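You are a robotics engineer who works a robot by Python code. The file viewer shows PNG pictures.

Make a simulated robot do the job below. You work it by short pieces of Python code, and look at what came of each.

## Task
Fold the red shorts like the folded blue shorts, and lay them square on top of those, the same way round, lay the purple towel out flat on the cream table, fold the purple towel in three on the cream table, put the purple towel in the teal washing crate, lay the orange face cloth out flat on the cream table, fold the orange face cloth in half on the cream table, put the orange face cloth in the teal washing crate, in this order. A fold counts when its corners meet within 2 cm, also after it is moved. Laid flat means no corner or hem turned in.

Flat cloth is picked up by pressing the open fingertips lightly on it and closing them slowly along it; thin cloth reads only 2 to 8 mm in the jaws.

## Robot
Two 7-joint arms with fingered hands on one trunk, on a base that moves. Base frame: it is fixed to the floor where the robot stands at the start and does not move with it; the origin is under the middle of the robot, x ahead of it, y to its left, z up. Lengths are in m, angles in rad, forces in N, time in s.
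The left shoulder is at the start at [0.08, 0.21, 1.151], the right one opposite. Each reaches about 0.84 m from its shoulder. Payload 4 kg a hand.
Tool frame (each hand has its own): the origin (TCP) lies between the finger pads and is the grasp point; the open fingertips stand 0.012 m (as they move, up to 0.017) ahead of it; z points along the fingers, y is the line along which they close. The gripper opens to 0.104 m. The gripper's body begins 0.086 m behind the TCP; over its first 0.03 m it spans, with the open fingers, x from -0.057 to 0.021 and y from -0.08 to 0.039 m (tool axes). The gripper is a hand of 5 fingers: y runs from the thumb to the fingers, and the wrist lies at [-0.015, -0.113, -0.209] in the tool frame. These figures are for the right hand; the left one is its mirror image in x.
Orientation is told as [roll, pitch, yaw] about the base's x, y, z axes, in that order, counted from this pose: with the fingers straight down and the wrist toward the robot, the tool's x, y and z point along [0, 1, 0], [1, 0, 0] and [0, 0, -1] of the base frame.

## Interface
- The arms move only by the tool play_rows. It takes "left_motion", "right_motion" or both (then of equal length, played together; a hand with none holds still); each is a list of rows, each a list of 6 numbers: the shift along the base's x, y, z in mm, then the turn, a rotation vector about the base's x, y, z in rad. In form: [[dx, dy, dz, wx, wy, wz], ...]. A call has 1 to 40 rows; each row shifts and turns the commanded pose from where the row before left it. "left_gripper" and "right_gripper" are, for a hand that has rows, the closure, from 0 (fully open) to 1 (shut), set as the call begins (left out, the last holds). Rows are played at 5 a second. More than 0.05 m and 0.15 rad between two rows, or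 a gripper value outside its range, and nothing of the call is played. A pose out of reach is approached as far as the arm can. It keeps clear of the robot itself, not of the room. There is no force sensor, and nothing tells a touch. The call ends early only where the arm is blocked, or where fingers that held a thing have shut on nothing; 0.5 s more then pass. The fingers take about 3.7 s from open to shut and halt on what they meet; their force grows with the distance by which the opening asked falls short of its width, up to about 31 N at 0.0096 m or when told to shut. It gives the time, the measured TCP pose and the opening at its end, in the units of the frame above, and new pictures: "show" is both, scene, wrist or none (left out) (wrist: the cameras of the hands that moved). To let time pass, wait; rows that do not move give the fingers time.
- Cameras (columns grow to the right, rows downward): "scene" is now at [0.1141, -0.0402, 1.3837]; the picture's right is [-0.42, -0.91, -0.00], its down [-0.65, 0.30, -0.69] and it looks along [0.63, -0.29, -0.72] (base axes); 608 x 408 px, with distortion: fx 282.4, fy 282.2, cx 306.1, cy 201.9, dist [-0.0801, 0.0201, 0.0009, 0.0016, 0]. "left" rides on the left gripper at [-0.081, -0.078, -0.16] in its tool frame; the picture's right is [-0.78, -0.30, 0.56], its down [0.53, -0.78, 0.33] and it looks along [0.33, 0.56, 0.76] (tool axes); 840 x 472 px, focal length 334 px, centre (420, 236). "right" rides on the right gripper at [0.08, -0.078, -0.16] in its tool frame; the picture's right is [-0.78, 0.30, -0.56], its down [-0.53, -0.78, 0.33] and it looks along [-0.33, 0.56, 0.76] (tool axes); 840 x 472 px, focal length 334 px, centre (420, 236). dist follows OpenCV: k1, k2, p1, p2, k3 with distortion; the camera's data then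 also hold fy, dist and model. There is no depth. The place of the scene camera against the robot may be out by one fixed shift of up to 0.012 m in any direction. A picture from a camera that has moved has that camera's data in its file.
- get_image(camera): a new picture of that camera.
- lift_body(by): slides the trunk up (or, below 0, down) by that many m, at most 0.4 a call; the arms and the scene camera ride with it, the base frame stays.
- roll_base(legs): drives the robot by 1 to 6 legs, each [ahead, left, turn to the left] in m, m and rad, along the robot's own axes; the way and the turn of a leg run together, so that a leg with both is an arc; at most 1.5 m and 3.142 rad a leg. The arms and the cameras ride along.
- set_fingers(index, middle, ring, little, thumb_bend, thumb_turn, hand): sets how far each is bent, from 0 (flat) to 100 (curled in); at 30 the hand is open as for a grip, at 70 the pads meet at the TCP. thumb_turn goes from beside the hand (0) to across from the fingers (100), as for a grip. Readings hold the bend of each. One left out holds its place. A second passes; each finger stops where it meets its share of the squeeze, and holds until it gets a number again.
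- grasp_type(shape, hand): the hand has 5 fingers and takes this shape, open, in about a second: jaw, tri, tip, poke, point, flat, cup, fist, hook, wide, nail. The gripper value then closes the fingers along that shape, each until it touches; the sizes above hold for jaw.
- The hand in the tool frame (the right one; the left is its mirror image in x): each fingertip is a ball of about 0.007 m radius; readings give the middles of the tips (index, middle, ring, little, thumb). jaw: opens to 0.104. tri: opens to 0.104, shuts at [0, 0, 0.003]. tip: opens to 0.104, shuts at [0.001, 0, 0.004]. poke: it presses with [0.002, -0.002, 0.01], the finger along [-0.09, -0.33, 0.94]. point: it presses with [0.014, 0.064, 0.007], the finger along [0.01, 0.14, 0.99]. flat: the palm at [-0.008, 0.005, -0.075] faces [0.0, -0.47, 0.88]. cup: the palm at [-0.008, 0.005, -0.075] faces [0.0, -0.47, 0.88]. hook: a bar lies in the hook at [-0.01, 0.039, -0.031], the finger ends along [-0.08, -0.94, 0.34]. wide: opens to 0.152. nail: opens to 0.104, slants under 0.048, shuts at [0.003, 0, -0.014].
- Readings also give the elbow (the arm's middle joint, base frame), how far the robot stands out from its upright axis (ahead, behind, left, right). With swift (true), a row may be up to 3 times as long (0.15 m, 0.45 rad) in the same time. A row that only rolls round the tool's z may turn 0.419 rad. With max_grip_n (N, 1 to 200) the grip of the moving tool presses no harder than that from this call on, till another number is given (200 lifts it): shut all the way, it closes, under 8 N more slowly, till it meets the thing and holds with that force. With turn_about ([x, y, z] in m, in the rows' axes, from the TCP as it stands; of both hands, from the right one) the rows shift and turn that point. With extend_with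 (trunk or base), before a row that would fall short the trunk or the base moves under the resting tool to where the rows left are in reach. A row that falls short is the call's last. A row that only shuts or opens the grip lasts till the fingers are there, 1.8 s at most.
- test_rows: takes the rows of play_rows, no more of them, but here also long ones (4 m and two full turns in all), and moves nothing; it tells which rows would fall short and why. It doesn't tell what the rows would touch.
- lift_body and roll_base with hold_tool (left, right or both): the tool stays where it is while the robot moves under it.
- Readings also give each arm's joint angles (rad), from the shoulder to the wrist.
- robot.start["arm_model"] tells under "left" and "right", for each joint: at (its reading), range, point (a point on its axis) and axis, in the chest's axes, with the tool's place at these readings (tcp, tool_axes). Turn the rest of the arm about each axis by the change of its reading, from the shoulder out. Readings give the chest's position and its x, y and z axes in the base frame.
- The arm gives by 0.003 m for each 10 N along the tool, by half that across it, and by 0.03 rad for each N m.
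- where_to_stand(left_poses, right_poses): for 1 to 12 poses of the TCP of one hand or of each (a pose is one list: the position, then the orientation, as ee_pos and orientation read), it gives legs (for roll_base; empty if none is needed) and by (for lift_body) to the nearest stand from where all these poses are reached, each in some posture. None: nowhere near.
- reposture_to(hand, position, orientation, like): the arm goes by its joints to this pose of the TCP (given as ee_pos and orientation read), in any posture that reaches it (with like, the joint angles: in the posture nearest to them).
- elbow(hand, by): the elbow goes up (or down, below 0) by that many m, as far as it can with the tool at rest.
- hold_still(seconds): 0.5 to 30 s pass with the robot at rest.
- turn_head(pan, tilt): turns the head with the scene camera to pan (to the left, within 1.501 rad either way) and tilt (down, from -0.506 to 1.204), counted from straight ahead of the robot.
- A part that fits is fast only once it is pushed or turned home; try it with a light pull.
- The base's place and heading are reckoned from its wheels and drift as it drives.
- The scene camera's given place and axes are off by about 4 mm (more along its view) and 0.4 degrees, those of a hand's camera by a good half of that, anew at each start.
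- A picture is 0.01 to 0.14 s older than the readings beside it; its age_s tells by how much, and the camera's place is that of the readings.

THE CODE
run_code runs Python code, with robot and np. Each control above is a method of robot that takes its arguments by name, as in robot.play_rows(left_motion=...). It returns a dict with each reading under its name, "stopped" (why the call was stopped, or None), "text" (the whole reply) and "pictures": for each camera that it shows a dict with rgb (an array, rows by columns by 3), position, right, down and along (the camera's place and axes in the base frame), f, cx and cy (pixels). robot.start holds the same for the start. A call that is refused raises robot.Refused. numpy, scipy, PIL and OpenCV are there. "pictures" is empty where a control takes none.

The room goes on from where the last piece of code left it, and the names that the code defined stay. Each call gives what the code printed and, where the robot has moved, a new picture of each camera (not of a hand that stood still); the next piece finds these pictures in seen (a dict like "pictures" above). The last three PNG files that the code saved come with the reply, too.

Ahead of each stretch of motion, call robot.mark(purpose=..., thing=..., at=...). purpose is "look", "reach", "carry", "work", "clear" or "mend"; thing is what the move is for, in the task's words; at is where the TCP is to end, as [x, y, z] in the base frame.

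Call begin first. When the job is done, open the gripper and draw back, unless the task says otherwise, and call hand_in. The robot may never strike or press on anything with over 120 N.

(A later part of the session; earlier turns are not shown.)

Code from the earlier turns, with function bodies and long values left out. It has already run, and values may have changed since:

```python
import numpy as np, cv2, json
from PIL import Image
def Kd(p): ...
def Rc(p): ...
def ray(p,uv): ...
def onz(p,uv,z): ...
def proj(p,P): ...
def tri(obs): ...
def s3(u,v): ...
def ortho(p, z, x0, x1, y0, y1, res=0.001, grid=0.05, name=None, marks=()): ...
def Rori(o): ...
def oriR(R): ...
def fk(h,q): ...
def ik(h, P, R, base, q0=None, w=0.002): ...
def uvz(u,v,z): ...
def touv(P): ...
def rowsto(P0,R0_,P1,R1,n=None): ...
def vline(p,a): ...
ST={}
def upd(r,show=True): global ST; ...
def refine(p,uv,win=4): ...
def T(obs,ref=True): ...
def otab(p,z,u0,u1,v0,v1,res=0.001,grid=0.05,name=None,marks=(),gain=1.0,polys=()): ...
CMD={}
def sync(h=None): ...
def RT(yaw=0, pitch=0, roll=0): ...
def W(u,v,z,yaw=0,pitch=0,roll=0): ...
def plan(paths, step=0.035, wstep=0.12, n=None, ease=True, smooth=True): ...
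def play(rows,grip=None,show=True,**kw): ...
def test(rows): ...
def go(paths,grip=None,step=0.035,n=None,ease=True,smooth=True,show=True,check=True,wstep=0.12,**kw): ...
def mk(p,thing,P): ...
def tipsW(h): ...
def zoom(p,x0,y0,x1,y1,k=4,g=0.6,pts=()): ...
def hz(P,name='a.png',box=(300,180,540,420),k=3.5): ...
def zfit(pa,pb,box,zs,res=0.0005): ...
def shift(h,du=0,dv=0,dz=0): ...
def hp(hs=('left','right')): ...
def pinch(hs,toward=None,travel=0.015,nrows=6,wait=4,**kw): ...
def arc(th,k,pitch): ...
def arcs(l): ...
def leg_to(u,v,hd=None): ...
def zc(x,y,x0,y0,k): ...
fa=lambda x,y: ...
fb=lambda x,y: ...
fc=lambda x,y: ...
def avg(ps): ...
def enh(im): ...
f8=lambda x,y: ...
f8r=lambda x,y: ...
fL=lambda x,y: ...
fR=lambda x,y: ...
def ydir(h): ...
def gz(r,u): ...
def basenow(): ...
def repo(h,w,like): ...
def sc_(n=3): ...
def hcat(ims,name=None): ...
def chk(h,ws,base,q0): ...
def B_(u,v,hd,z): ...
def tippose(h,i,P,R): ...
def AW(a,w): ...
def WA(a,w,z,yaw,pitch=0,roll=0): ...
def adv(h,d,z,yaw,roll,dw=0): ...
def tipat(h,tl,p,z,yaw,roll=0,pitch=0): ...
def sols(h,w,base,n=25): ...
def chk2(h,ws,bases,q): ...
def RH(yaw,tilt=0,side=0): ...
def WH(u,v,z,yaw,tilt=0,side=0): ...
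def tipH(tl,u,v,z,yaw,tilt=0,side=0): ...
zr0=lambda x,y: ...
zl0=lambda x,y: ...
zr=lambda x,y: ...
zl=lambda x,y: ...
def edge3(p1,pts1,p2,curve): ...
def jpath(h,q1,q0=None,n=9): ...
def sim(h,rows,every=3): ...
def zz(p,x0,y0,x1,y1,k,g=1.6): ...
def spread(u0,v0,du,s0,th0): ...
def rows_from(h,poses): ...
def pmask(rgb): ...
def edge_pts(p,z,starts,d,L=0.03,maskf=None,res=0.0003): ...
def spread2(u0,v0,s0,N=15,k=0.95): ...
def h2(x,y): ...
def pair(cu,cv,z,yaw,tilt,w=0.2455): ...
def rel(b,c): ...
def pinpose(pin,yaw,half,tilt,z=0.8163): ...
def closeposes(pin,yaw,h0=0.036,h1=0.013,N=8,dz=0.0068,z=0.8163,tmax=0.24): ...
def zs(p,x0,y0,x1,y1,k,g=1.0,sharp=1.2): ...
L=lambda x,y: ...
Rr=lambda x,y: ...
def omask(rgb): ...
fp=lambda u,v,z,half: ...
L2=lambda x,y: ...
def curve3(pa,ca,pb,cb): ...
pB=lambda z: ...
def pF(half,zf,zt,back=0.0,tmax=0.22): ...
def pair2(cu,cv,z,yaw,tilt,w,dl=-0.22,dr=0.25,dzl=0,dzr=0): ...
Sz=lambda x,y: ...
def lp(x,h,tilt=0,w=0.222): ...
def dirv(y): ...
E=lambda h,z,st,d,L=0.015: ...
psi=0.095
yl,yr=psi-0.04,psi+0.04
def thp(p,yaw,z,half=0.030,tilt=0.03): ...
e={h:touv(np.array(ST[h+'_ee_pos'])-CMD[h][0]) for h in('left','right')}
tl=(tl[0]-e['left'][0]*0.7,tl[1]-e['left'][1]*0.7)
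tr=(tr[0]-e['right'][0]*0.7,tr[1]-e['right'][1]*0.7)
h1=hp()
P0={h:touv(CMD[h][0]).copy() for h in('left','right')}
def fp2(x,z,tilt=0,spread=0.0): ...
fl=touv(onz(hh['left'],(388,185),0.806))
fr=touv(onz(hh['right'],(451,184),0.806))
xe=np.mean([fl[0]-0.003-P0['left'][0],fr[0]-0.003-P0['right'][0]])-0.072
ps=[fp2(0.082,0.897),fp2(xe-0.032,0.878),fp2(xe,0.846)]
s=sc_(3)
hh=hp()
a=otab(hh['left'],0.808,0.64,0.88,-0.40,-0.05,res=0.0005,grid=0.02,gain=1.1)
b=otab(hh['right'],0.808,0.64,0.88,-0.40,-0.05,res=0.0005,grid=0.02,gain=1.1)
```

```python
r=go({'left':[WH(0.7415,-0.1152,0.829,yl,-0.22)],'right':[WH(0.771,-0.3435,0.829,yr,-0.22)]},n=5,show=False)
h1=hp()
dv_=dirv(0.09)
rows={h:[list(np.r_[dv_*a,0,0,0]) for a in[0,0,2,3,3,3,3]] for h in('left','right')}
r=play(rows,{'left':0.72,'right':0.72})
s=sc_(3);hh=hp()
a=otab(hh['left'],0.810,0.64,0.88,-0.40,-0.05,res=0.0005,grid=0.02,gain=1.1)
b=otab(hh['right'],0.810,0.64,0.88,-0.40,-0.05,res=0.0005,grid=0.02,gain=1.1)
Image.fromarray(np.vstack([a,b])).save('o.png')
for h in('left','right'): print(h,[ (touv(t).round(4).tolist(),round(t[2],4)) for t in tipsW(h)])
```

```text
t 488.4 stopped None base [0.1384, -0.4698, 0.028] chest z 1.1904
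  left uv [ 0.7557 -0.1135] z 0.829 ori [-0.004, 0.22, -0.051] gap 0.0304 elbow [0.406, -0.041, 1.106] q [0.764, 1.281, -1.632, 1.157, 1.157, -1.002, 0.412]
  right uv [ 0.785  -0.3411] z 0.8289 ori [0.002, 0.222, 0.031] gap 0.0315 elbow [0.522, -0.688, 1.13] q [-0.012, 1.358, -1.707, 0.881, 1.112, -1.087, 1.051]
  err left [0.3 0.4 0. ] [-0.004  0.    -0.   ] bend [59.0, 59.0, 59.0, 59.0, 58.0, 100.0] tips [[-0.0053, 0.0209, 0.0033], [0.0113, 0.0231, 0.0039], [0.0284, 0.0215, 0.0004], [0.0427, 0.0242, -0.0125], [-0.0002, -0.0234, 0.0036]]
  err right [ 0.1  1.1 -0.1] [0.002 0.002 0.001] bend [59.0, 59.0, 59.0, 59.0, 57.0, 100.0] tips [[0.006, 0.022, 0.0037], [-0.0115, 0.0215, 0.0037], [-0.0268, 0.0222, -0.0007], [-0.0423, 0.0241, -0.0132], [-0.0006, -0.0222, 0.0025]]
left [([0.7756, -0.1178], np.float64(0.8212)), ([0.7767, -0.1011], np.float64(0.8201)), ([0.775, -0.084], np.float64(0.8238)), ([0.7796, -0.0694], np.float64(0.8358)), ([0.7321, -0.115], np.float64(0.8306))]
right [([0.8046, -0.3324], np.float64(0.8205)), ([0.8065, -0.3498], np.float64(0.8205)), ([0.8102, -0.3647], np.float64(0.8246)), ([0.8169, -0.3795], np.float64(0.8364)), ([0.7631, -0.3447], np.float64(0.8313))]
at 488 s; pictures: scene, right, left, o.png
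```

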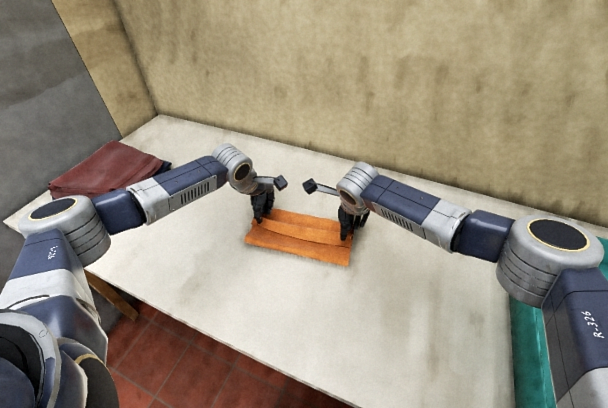

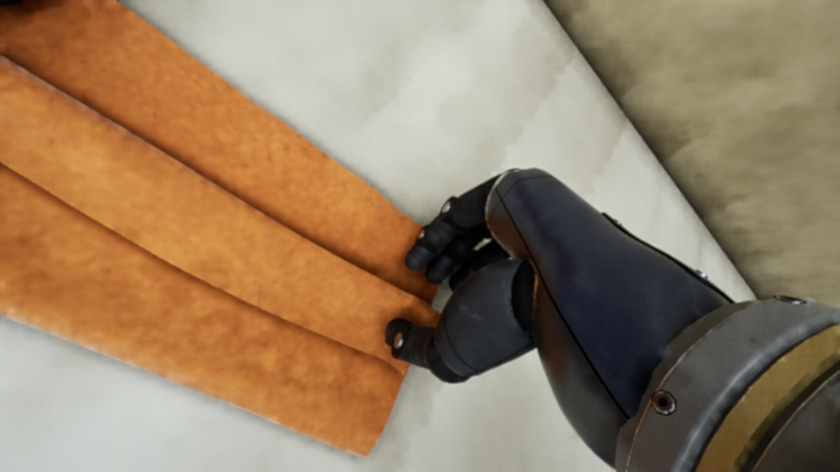

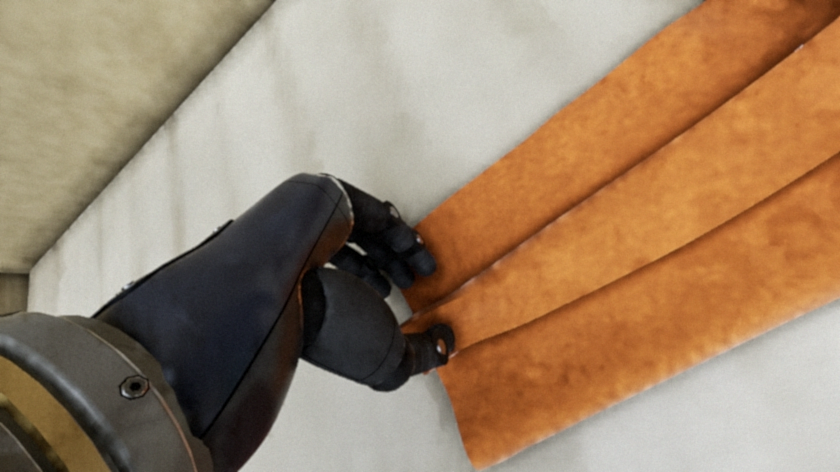

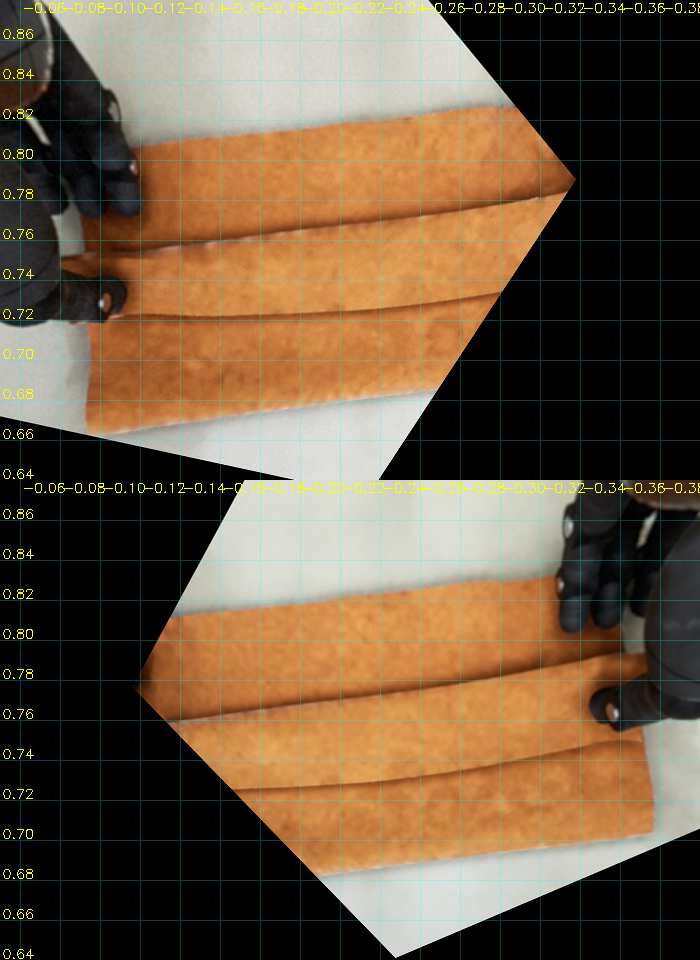

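```python
mk('work','orange face cloth',uvz(0.745,-0.118,0.819))
yl2,yr2=0.09-0.07,0.10+0.07
pl_=(0.6875,-0.1225);pr_=(0.7185,-0.3440)
def sp(pin,yaw,s_,zt=0.8135,dz=0.0062,fwd=0.0):
    th=(dz+0.0018)/s_
    return tipH((0,-s_/2,0.0025),pin[0]+fwd,pin[1],zt,yaw,th)
r=go({'left':[WH(0.752,-0.114,0.845,yl,-0.15),WH(0.722,-0.119,0.847,yl2,0.08),sp(pl_,yl2,0.036,0.828)],'right':[WH(0.781,-0.341,0.845,yr,-0.15),WH(0.753,-0.341,0.847,yr2,0.08),sp(pr_,yr2,0.036,0.828)]},grip={'left':0.80,'right':0.80},n=7,show=False)
hh=hp()
a=otab(hh['left'],0.815,0.64,0.88,-0.40,-0.05,res=0.0005,grid=0.02,gain=1.1,marks=[touv(t) for t in tipsW('left')])
b=otab(hh['right'],0.815,0.64,0.88,-0.40,-0.05,res=0.0005,grid=0.02,gain=1.1,marks=[touv(t) for t in tipsW('right')])
Image.fromarray(np.vstack([a,b])).save('o.png')
for h in('left','right'): print(h,[ (touv(t).round(4).tolist(),round(t[2],4)) for t in tipsW(h)])
```

```text
left [([0.7225, -0.1277], np.float64(0.8341)), ([0.7226, -0.1105], np.float64(0.8336)), ([0.7224, -0.0933], np.float64(0.8375)), ([0.7208, -0.078], np.float64(0.8509)), ([0.687, -0.1226], np.float64(0.8277))]
right [([0.7523, -0.3303], np.float64(0.8346)), ([0.756, -0.3472], np.float64(0.8354)), ([0.7578, -0.3628], np.float64(0.8394)), ([0.7602, -0.3794], np.float64(0.8513)), ([0.7188, -0.3428], np.float64(0.8277))]
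at 490 s; pictures: scene, right, left, o.png
```

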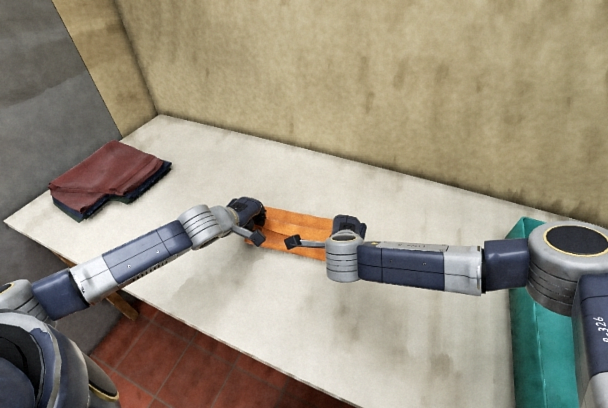

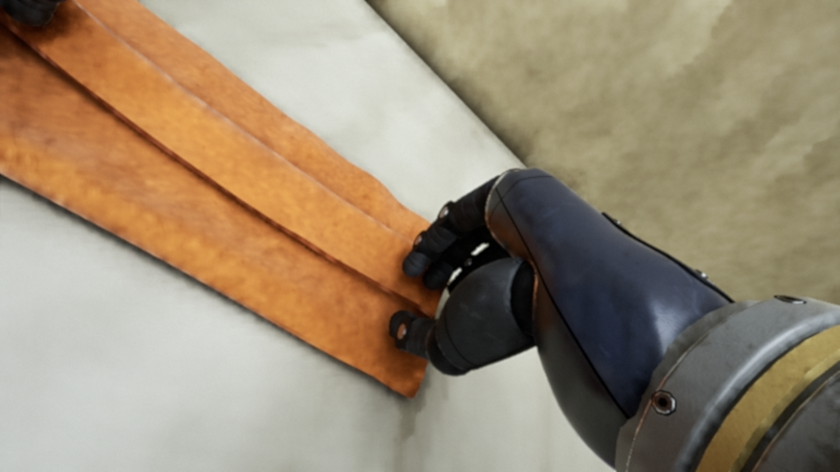

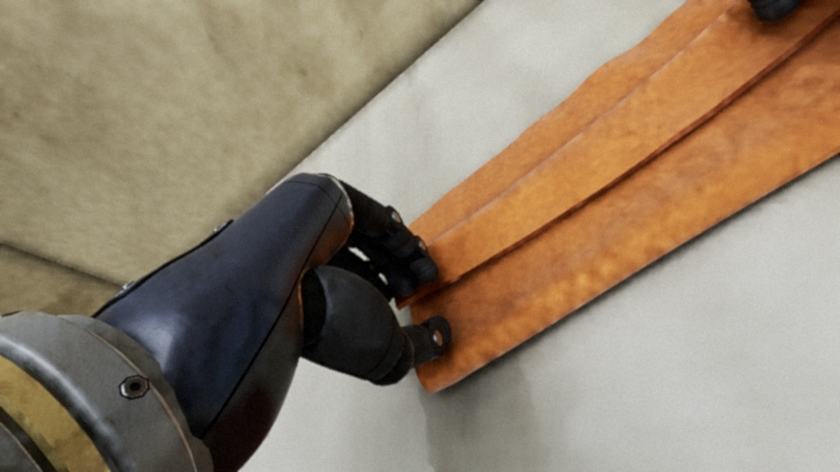

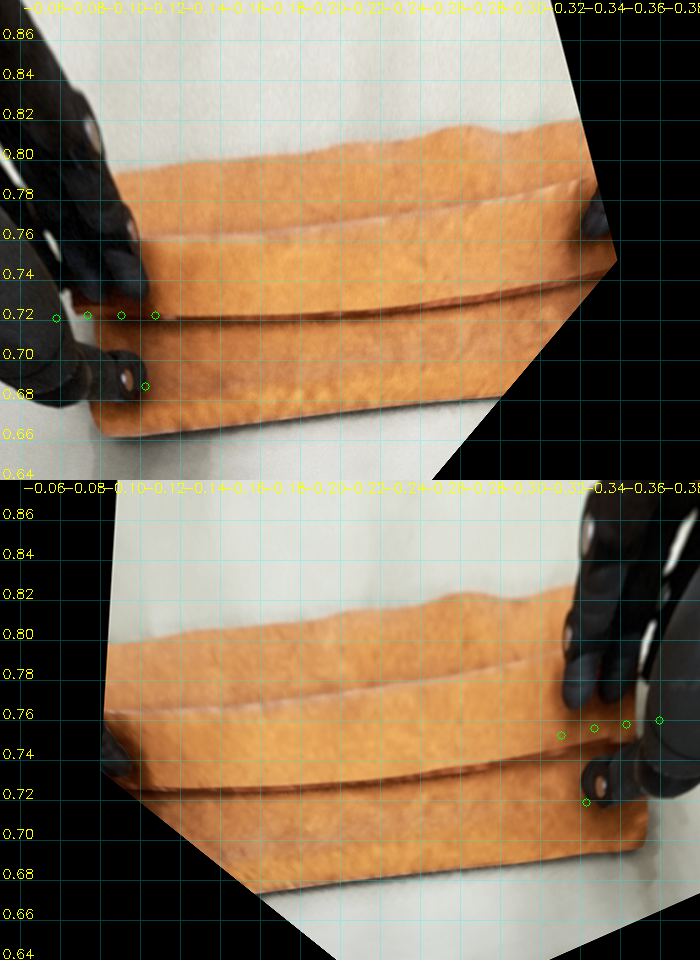

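```python
pl_=(0.6865,-0.1225);pr_=(0.7160,-0.3440)
r=go({'left':[sp(pl_,yl2,0.036)],'right':[sp(pr_,yr2,0.036)]},n=3,show=False)
for h in('left','right'): print(h,[ (touv(t).round(4).tolist(),round(t[2],4)) for t in tipsW(h)])
fr_=[0.14,0.29,0.43,0.56,0.68,0.79,0.88,0.95,1.0,1.0,1.0]
rows={'left':rows_from('left',[sp(pl_,yl2,0.036+0.083*f,0.8135-0.001*f) for f in fr_]),'right':rows_from('right',[sp(pr_,yr2,0.036+0.083*f,0.8135-0.001*f) for f in fr_])}
r=play(rows,{'left':0.0,'right':0.0})
s=sc_(2);hh=hp()
a=otab(hh['left'],0.810,0.64,0.88,-0.40,-0.05,res=0.0005,grid=0.02,gain=1.1)
b=otab(hh['right'],0.810,0.64,0.88,-0.40,-0.05,res=0.0005,grid=0.02,gain=1.1)
Image.fromarray(np.vstack([a,b])).save('o.png')
for h in('left','right'): print(h,[ (touv(t).round(4).tolist(),round(t[2],4)) for t in tipsW(h)])
```

```text
left [([0.7211, -0.128], np.float64(0.8207)), ([0.7213, -0.1107], np.float64(0.8202)), ([0.721, -0.0935], np.float64(0.8241)), ([0.7195, -0.0782], np.float64(0.8375)), ([0.6873, -0.122], np.float64(0.8144))]
right [([0.7499, -0.3306], np.float64(0.8206)), ([0.7536, -0.3475], np.float64(0.8214)), ([0.7554, -0.3631], np.float64(0.8254)), ([0.7578, -0.3796], np.float64(0.8374)), ([0.7164, -0.343], np.float64(0.8137))]
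t 493.9 stopped None base [0.1384, -0.4698, 0.028] chest z 1.1892
  left uv [ 0.7457 -0.1215] z 0.8199 ori [0.002, -0.066, -0.082] gap 0.0966 elbow [0.351, -0.015, 1.076] q [0.972, 1.171, -1.733, 1.433, 0.777, -0.744, 0.639]
  right uv [ 0.7745 -0.3339] z 0.8192 ori [-0.003, -0.066, 0.063] gap 0.0948 elbow [0.522, -0.703, 1.132] q [0.042, 1.358, -1.899, 1.161, 0.716, -1.0, 1.503]
  err left [ 0.  -0.2  0.9] [0.002 0.001 0.003] bend [30.0, 30.0, 30.0, 33.0, 34.0, 97.0] tips [[-0.0063, 0.0578, 0.0027], [0.011, 0.0589, 0.0037], [0.0276, 0.0597, 0.0003], [0.0421, 0.054, -0.0182], [-0.0004, -0.0589, 0.0022]]
  err right [0.1 0.1 0.2] [-0.003  0.001 -0.002] bend [31.0, 30.0, 30.0, 30.0, 36.0, 97.0] tips [[0.0051, 0.0562, 0.0027], [-0.0114, 0.0579, 0.0035], [-0.0282, 0.0593, -0.0005], [-0.0434, 0.0576, -0.0185], [-0.0002, -0.0579, 0.0008]]
left [([0.8037, -0.1265], np.float64(0.821)), ([0.8045, -0.1091], np.float64(0.8201)), ([0.8047, -0.0925], np.float64(0.8236)), ([0.7974, -0.0782], np.float64(0.8417)), ([0.6871, -0.1233], np.float64(0.8138))]
right [([0.8291, -0.3194], np.float64(0.8202)), ([0.8336, -0.3354], np.float64(0.8196)), ([0.8375, -0.3518], np.float64(0.8237)), ([0.8372, -0.3672], np.float64(0.8416)), ([0.7176, -0.3437], np.float64(0.8146))]
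at 495 s; pictures: scene, right, left, o.png
```

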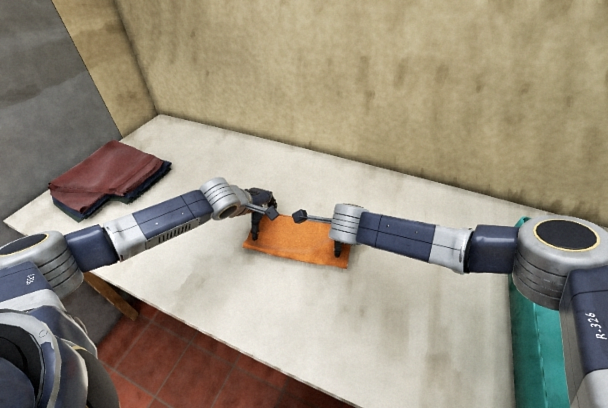

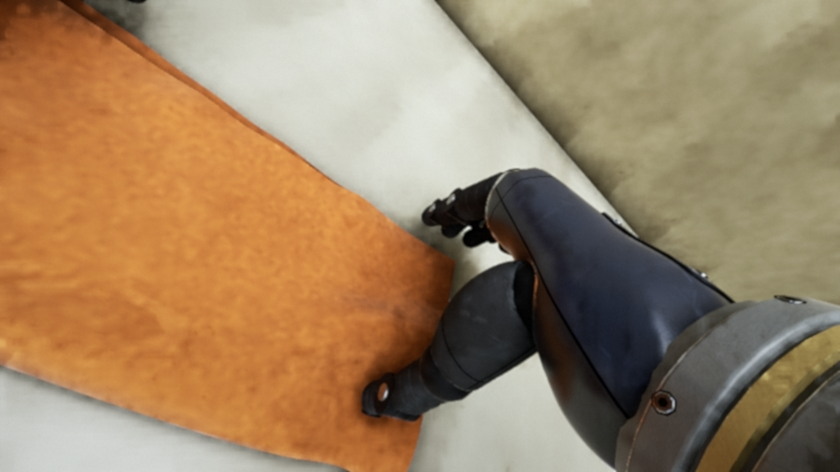

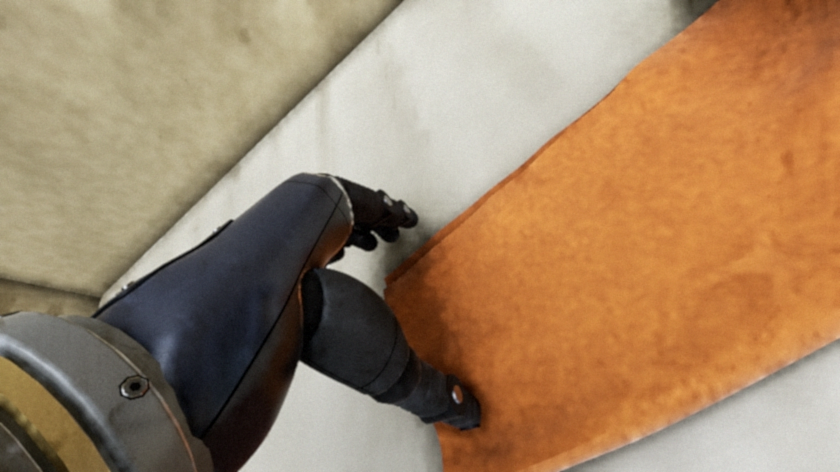

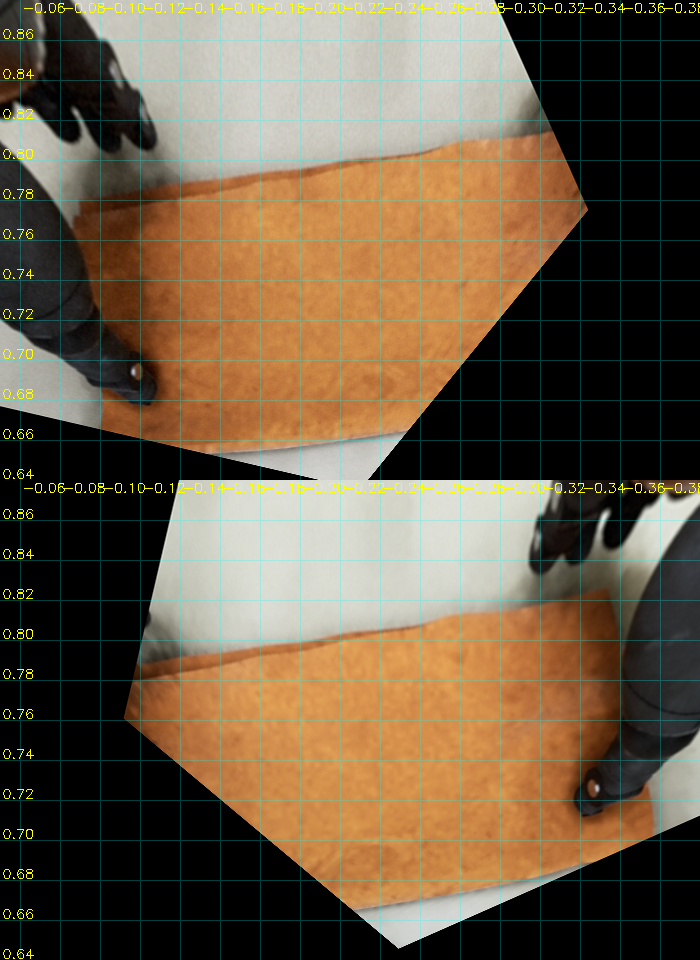

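```python
mk('clear','orange face cloth',uvz(0.75,-0.112,0.87))
r=go({'left':[WH(0.746,-0.121,0.842,yl2,0.04),WH(0.750,-0.112,0.872,0.08,0.0)],'right':[WH(0.775,-0.334,0.842,yr2,0.04),WH(0.785,-0.338,0.872,0.20,0.0)]},n=4,show=False)
s=sc_(3);HQ={h:avg([robot.get_image(camera=h)['pictures'][h] for _ in range(3)]) for h in('left','right')}
a=otab(HQ['left'],0.809,0.62,0.86,-0.40,-0.05,res=0.0005,grid=0.02,gain=1.1)
b=otab(HQ['right'],0.809,0.62,0.86,-0.40,-0.05,res=0.0005,grid=0.02,gain=1.1)
Image.fromarray(np.vstack([a,b])).save('o.png')
Image.fromarray(np.hstack([zs(HQ['left'],390,230,510,340,5,1.2,0.8),zs(HQ['right'],340,220,460,330,5,1.2,0.8)])).save('z.png')
otab(s,0.809,0.58,0.90,-0.42,-0.02,res=0.0005,name='o2.png',gain=1.1)
```

```text
at 497 s; pictures: scene, right, left, o.png, z.png, o2.png
```

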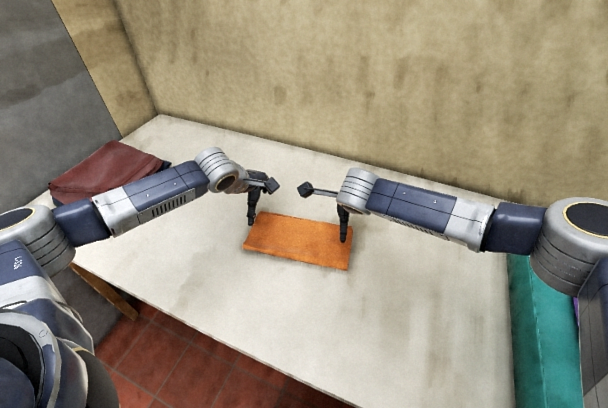

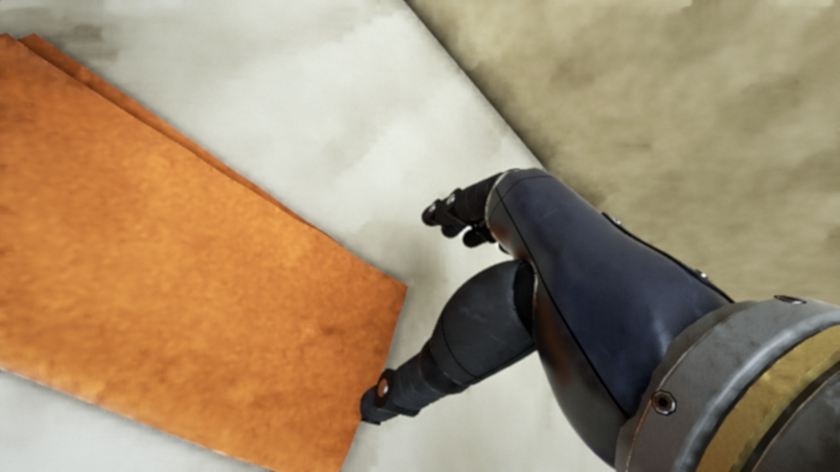

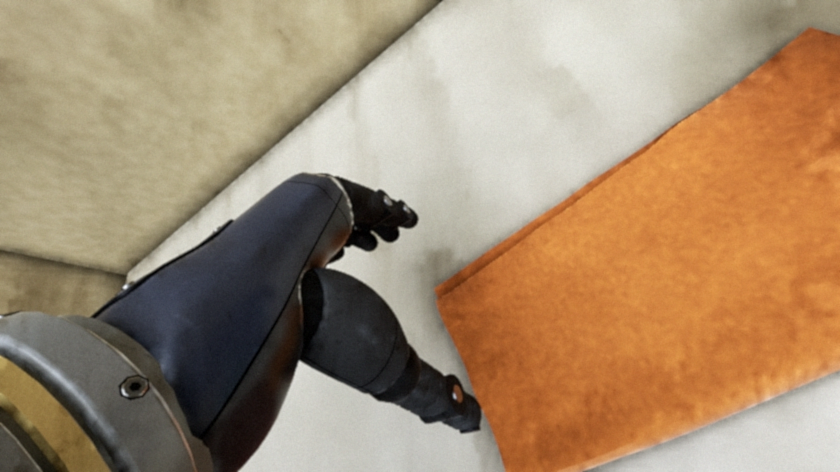

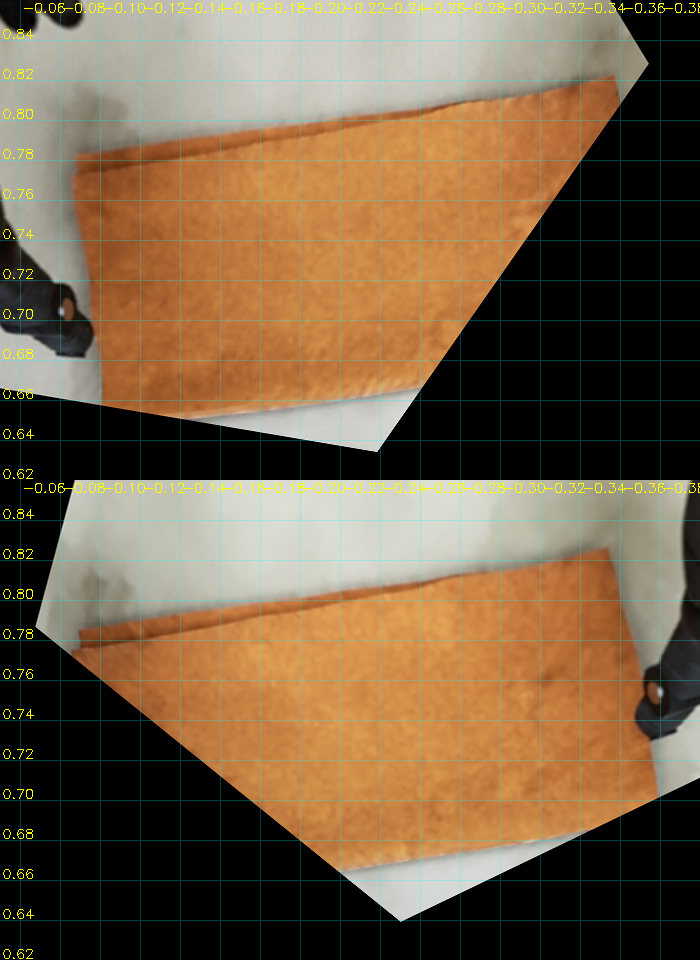

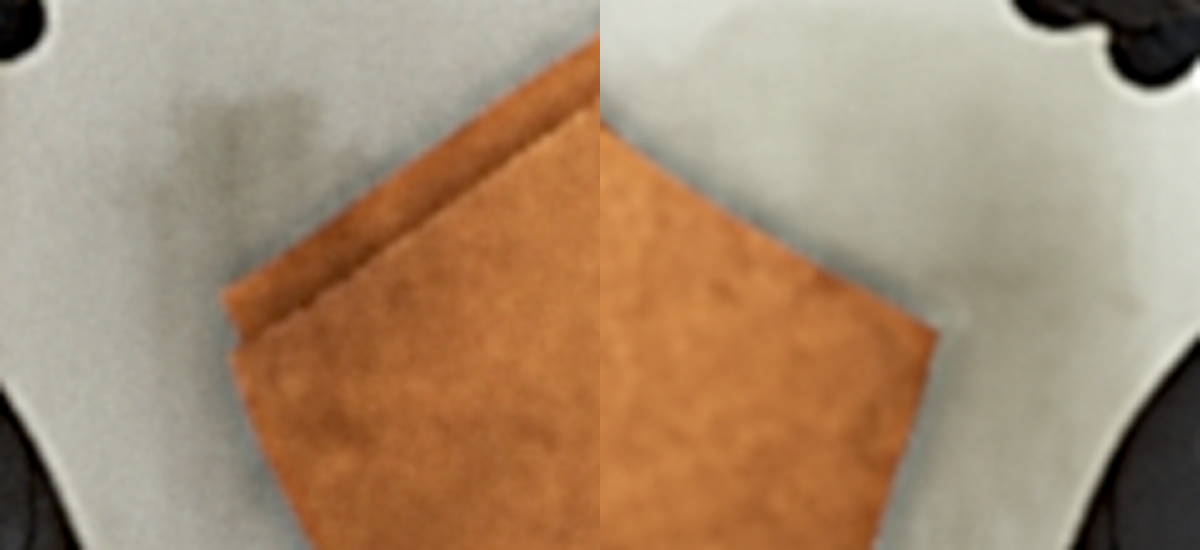

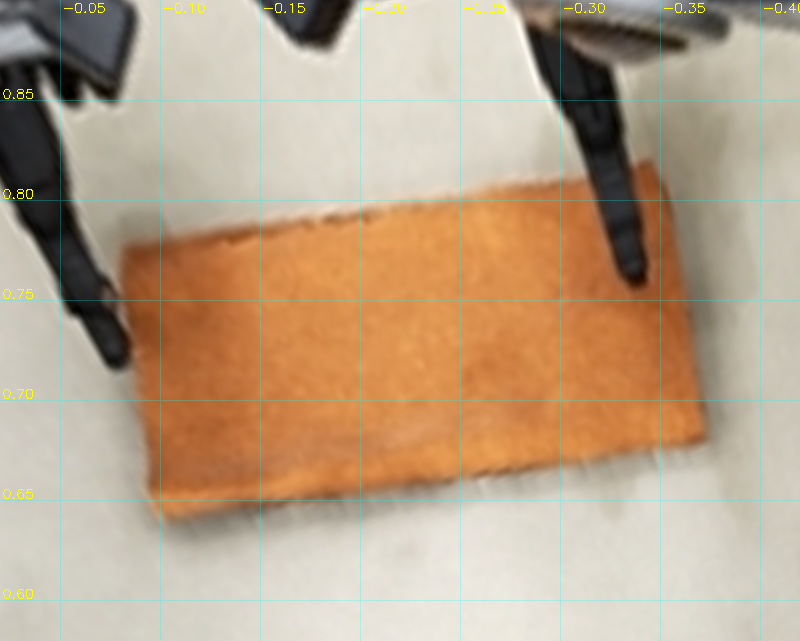

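```python
S_ff=s;H_ff=HQ
print('far L',edge_pts(HQ['left'],0.805,[(0.785,v) for v in(-0.095,-0.11,-0.125)],(-1,0),0.02,omask))
print('far R',edge_pts(HQ['right'],0.809,[(0.822,v) for v in(-0.315,-0.33,-0.345)],(-1,0),0.02,omask))
pinL=(0.7275,-0.1195);pinR=(0.7630,-0.3385);yL=0.12;yR=0.185
mk('reach','orange face cloth',pinpose(pinL,yL,0.036,-0.06,0.8137)[0])
r=go({'left':[pinpose(pinL,yL,0.036,-0.05,0.838),pinpose(pinL,yL,0.036,-0.06,0.826)],'right':[pinpose(pinR,yR,0.036,-0.05,0.838),pinpose(pinR,yR,0.036,-0.06,0.826)]},grip={'left':0.45,'right':0.45},n=8,show=False)
print(ST['left_finger_gap'],ST['right_finger_gap'])
r=go({'left':[pinpose(pinL,yL,0.036,-0.06,0.8133)],'right':[pinpose(pinR,yR,0.036,-0.06,0.8133)]},n=3)
for h in('left','right'): print(h,[ (touv(t).round(4).tolist(),round(t[2],4)) for t in tipsW(h)])
hh=hp()
Image.fromarray(np.hstack([zs(hh['left'],350,180,550,410,3,1.3,0.6),zs(hh['right'],290,180,490,410,3,1.3,0.6)])).save('z.png')
```

```text
far L [[0.7855, -0.095], [0.7876, -0.11], [0.79, -0.125]]
far R [[0.8168, -0.315], [0.8201, -0.33], [0.824, -0.345]]
0.057 0.0574
t 500.8 stopped None base [0.1384, -0.4698, 0.028] chest z 1.1904
  left uv [ 0.7642 -0.1148] z 0.8151 ori [0.0, 0.058, 0.014] gap 0.057 elbow [0.388, -0.034, 1.087] q [0.829, 1.213, -1.679, 1.26, 0.915, -0.857, 0.63]
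  right uv [ 0.7989 -0.3314] z 0.8152 ori [-0.002, 0.054, 0.08] gap 0.0574 elbow [0.522, -0.688, 1.13] q [-0.012, 1.351, -1.827, 0.939, 0.949, -0.941, 1.211]
  err left [0.9 0.2 1. ] [ 0.    -0.002 -0.001] bend [48.0, 48.0, 48.0, 48.0, 48.0, 100.0] tips [[-0.0066, 0.0351, 0.0037], [0.0108, 0.0367, 0.0044], [0.0275, 0.0357, 0.0009], [0.0416, 0.0387, -0.0114], [-0.0004, -0.0371, 0.0023]]
  err right [0.5 0.4 1.1] [-0.002 -0.006  0.   ] bend [48.0, 48.0, 48.0, 48.0, 49.0, 100.0] tips [[0.0058, 0.0364, 0.0041], [-0.0111, 0.0356, 0.0042], [-0.0277, 0.0366, 0.0008], [-0.0419, 0.0382, -0.0124], [0.0007, -0.035, 0.0026]]
left [([0.7996, -0.1173], np.float64(0.8094)), ([0.7991, -0.0998], np.float64(0.8086)), ([0.7963, -0.0833], np.float64(0.8121)), ([0.7983, -0.0689], np.float64(0.8242)), ([0.7274, -0.1196], np.float64(0.815))]
right [([0.8334, -0.3191], np.float64(0.8091)), ([0.8357, -0.3358], np.float64(0.8091)), ([0.8399, -0.3519], np.float64(0.8125)), ([0.8448, -0.3654], np.float64(0.8256)), ([0.7643, -0.3372], np.float64(0.8145))]
at 501 s; pictures: scene, right, left, z.png
```

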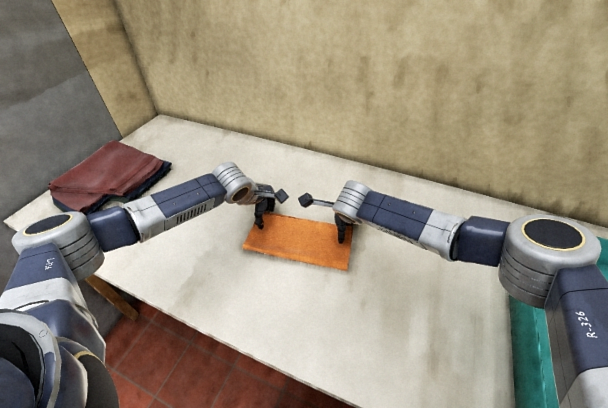

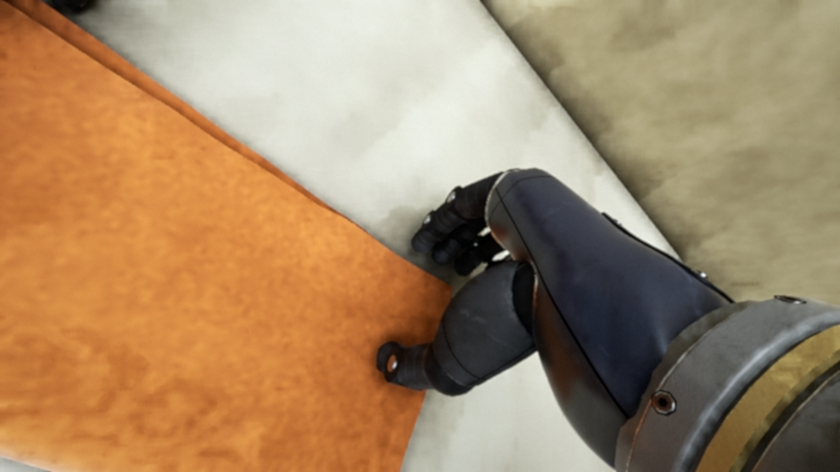

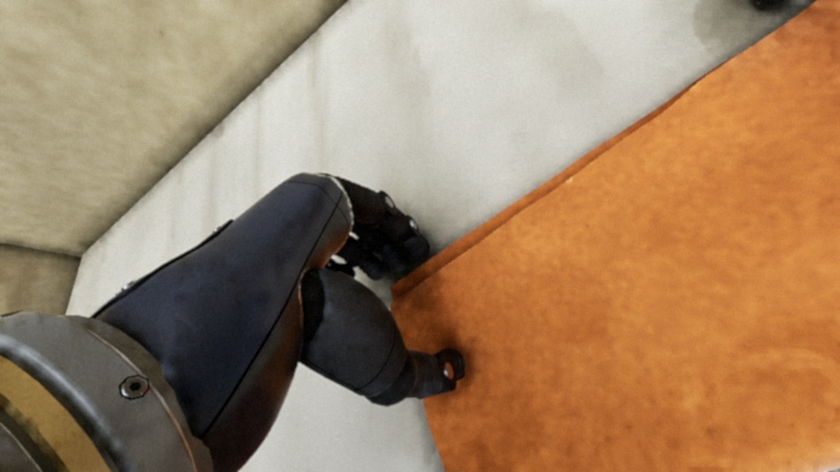

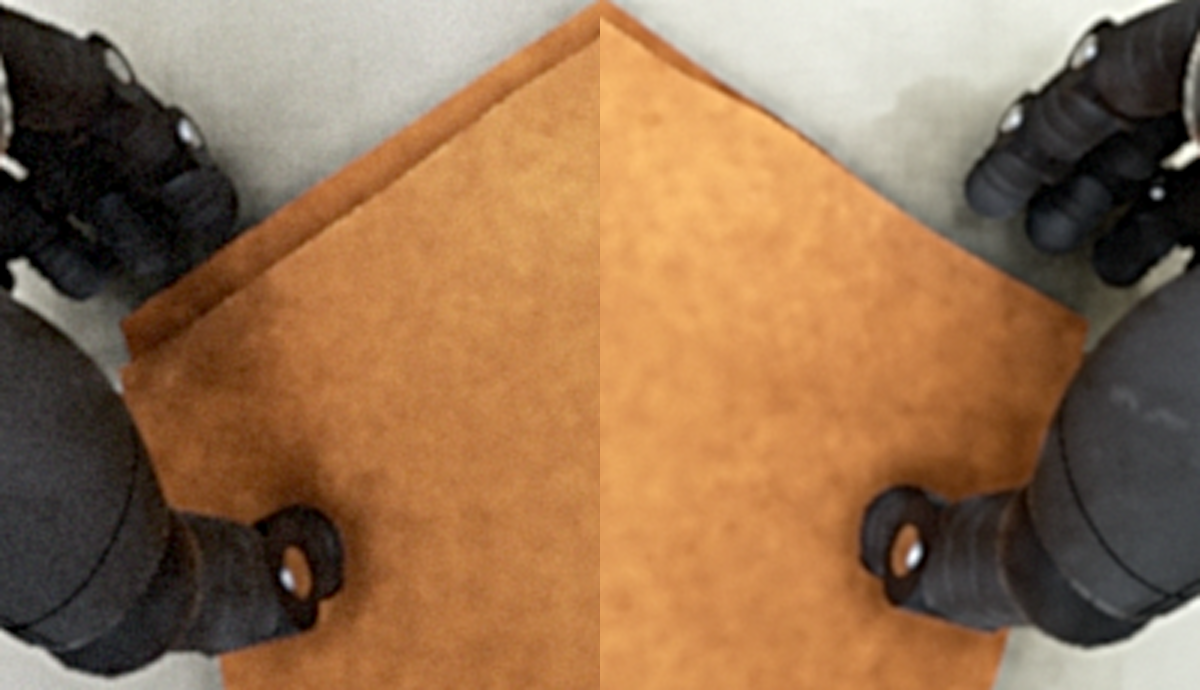

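```python
rows={'left':rows_from('left',closeposes(pinL,yL,0.036,0.011,8,0.0045,0.8131,0.2))+[[0]*6]*3,'right':rows_from('right',closeposes(pinR,yR,0.036,0.011,8,0.0045,0.8131,0.2))+[[0]*6]*3}
t=test(rows);print(t)
if t.startswith('every'): r=play(rows,{'left':1.0,'right':1.0})
for h in('left','right'): print(h,[ (touv(t).round(4).tolist(),round(t[2],4)) for t in tipsW(h)])
hh=hp()
Image.fromarray(np.hstack([zs(hh['left'],370,200,570,400,3,1.3,0.6),zs(hh['right'],270,200,470,400,3,1.3,0.6)])).save('z.png')
```

```text
every row is in reach
t 503.5 stopped None base [0.1383, -0.4698, 0.028] chest z 1.1889
  left uv [ 0.7386 -0.118 ] z 0.8153 ori [-0.002, 0.202, 0.014] gap 0.0 elbow [0.394, -0.034, 1.098] q [0.813, 1.255, -1.677, 1.251, 1.063, -0.984, 0.564]
  right uv [ 0.773  -0.3349] z 0.8148 ori [0.005, 0.201, 0.08] gap 0.0 elbow [0.522, -0.688, 1.131] q [-0.012, 1.361, -1.789, 0.923, 1.124, -1.023, 1.082]
  err left [-0.1  0.1  1.4] [-0.002  0.002 -0.001] bend [69.0, 71.0, 72.0, 72.0, 67.0, 100.0] tips [[-0.0071, 0.0023, 0.0038], [0.0084, 0.0041, 0.0042], [0.0264, -0.0004, 0.0001], [0.0426, 0.0023, -0.0115], [-0.0001, -0.0124, 0.0041]]
  err right [-1.1  1.6  0.9] [ 0.005  0.001 -0.001] bend [67.0, 70.0, 72.0, 72.0, 68.0, 100.0] tips [[0.0051, 0.0057, 0.0044], [-0.0108, 0.0048, 0.0047], [-0.028, -0.0002, 0.0009], [-0.0426, 0.0018, -0.0126], [0.0003, -0.0136, 0.0039]]
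left [([0.741, -0.1249], np.float64(0.8111)), ([0.7408, -0.1093], np.float64(0.8103)), ([0.7351, -0.0919], np.float64(0.8152)), ([0.7381, -0.0752], np.float64(0.826)), ([0.7258, -0.1197], np.float64(0.8138))]
right [([0.7766, -0.329], np.float64(0.8094)), ([0.7786, -0.3448], np.float64(0.8092)), ([0.7777, -0.3625], np.float64(0.8138)), ([0.785, -0.3761], np.float64(0.8266)), ([0.759, -0.3372], np.float64(0.8137))]
at 504 s; pictures: scene, right, left, z.png
```

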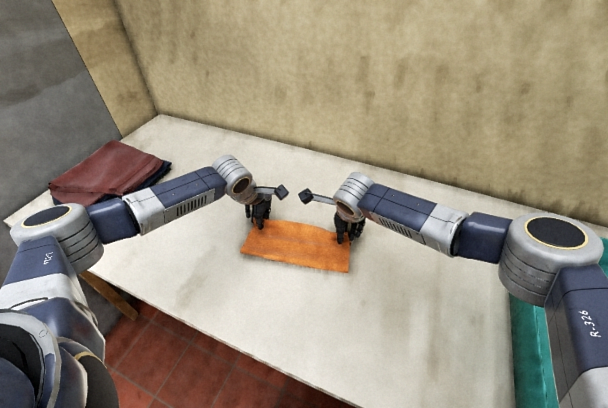

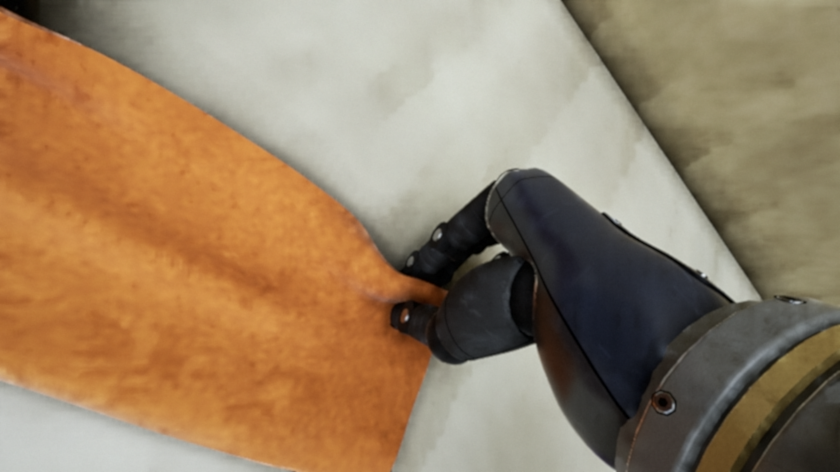

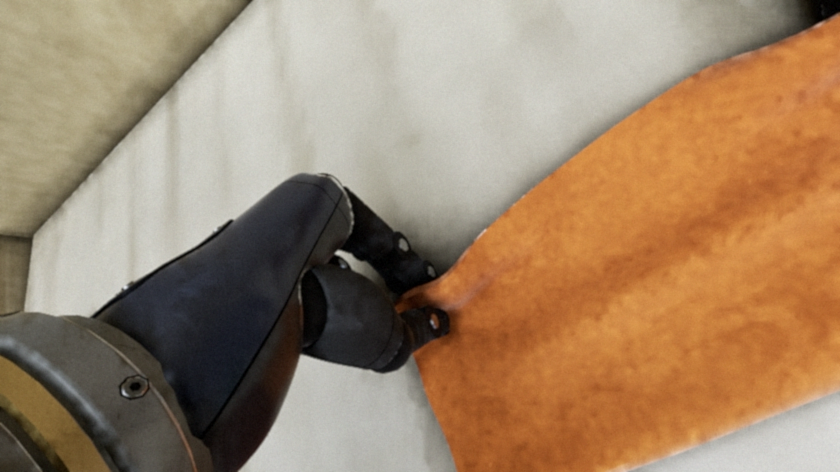

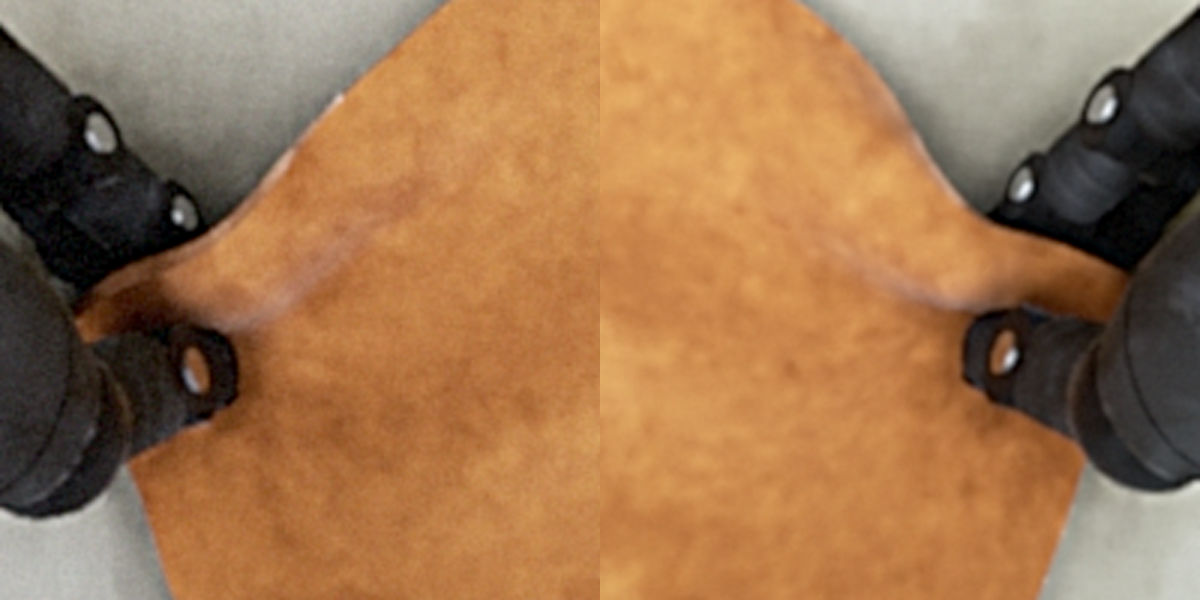

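```python
mk('carry','orange face cloth',uvz(0.79,-0.875,0.83))
c0=(touv(CMD['left'][0])+touv(CMD['right'][0]))/2;d0=touv(CMD['left'][0])-touv(CMD['right'][0]);Wf=float(np.linalg.norm(d0));ps0=float(np.arctan2(-d0[0],d0[1]));print(c0,Wf,ps0)
pf=lambda cu,cv,z,yaw,tilt: pair2(cu,cv,z,yaw,tilt,Wf,yL-ps0,yR-ps0)
ps=[pf(c0[0]-0.012,c0[1]-0.002,0.840,ps0,-0.18),pf(c0[0]-0.030,c0[1]-0.005,0.868,ps0,-0.14)]
r=go({'left':[p[0] for p in ps],'right':[p[1] for p in ps]},step=0.014)
s=sc_(3);hh=hp()
Image.fromarray(zs(s,220,180,380,300,7,1.2,0.7)).save('s.png')
```

```text
[ 0.7565  -0.22725] 0.22115164480509747 0.16076274062583465
t 505.5 stopped None base [0.1384, -0.4698, 0.028] chest z 1.1901
  left uv [ 0.7095 -0.1222] z 0.8684 ori [0.0, 0.145, 0.017] gap 0.0 elbow [0.365, -0.007, 1.12] q [0.948, 1.33, -1.665, 1.515, 1.021, -1.056, 0.682]
  right uv [ 0.7445 -0.3408] z 0.8678 ori [-0.002, 0.143, 0.079] gap 0.0 elbow [0.525, -0.716, 1.162] q [0.082, 1.463, -1.78, 1.211, 1.047, -1.138, 1.257]
  err left [0.8 0.8 0.4] [-0.     0.005  0.002] bend [69.0, 71.0, 72.0, 72.0, 68.0, 100.0] tips [[-0.0074, 0.004, 0.0044], [0.0078, 0.0037, 0.0039], [0.0264, -0.0004, 0.0001], [0.0426, 0.0023, -0.0115], [0.0002, -0.0128, 0.0028]]
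  err right [ 0.4  0.5 -0.2] [-0.002  0.003 -0.001] bend [68.0, 70.0, 72.0, 72.0, 67.0, 100.0] tips [[0.0059, 0.0056, 0.0054], [-0.0061, 0.0053, 0.0046], [-0.028, -0.0002, 0.0009], [-0.0426, 0.0018, -0.0126], [0.0011, -0.0126, 0.0025]]
at 505 s; pictures: scene, right, left, s.png
```

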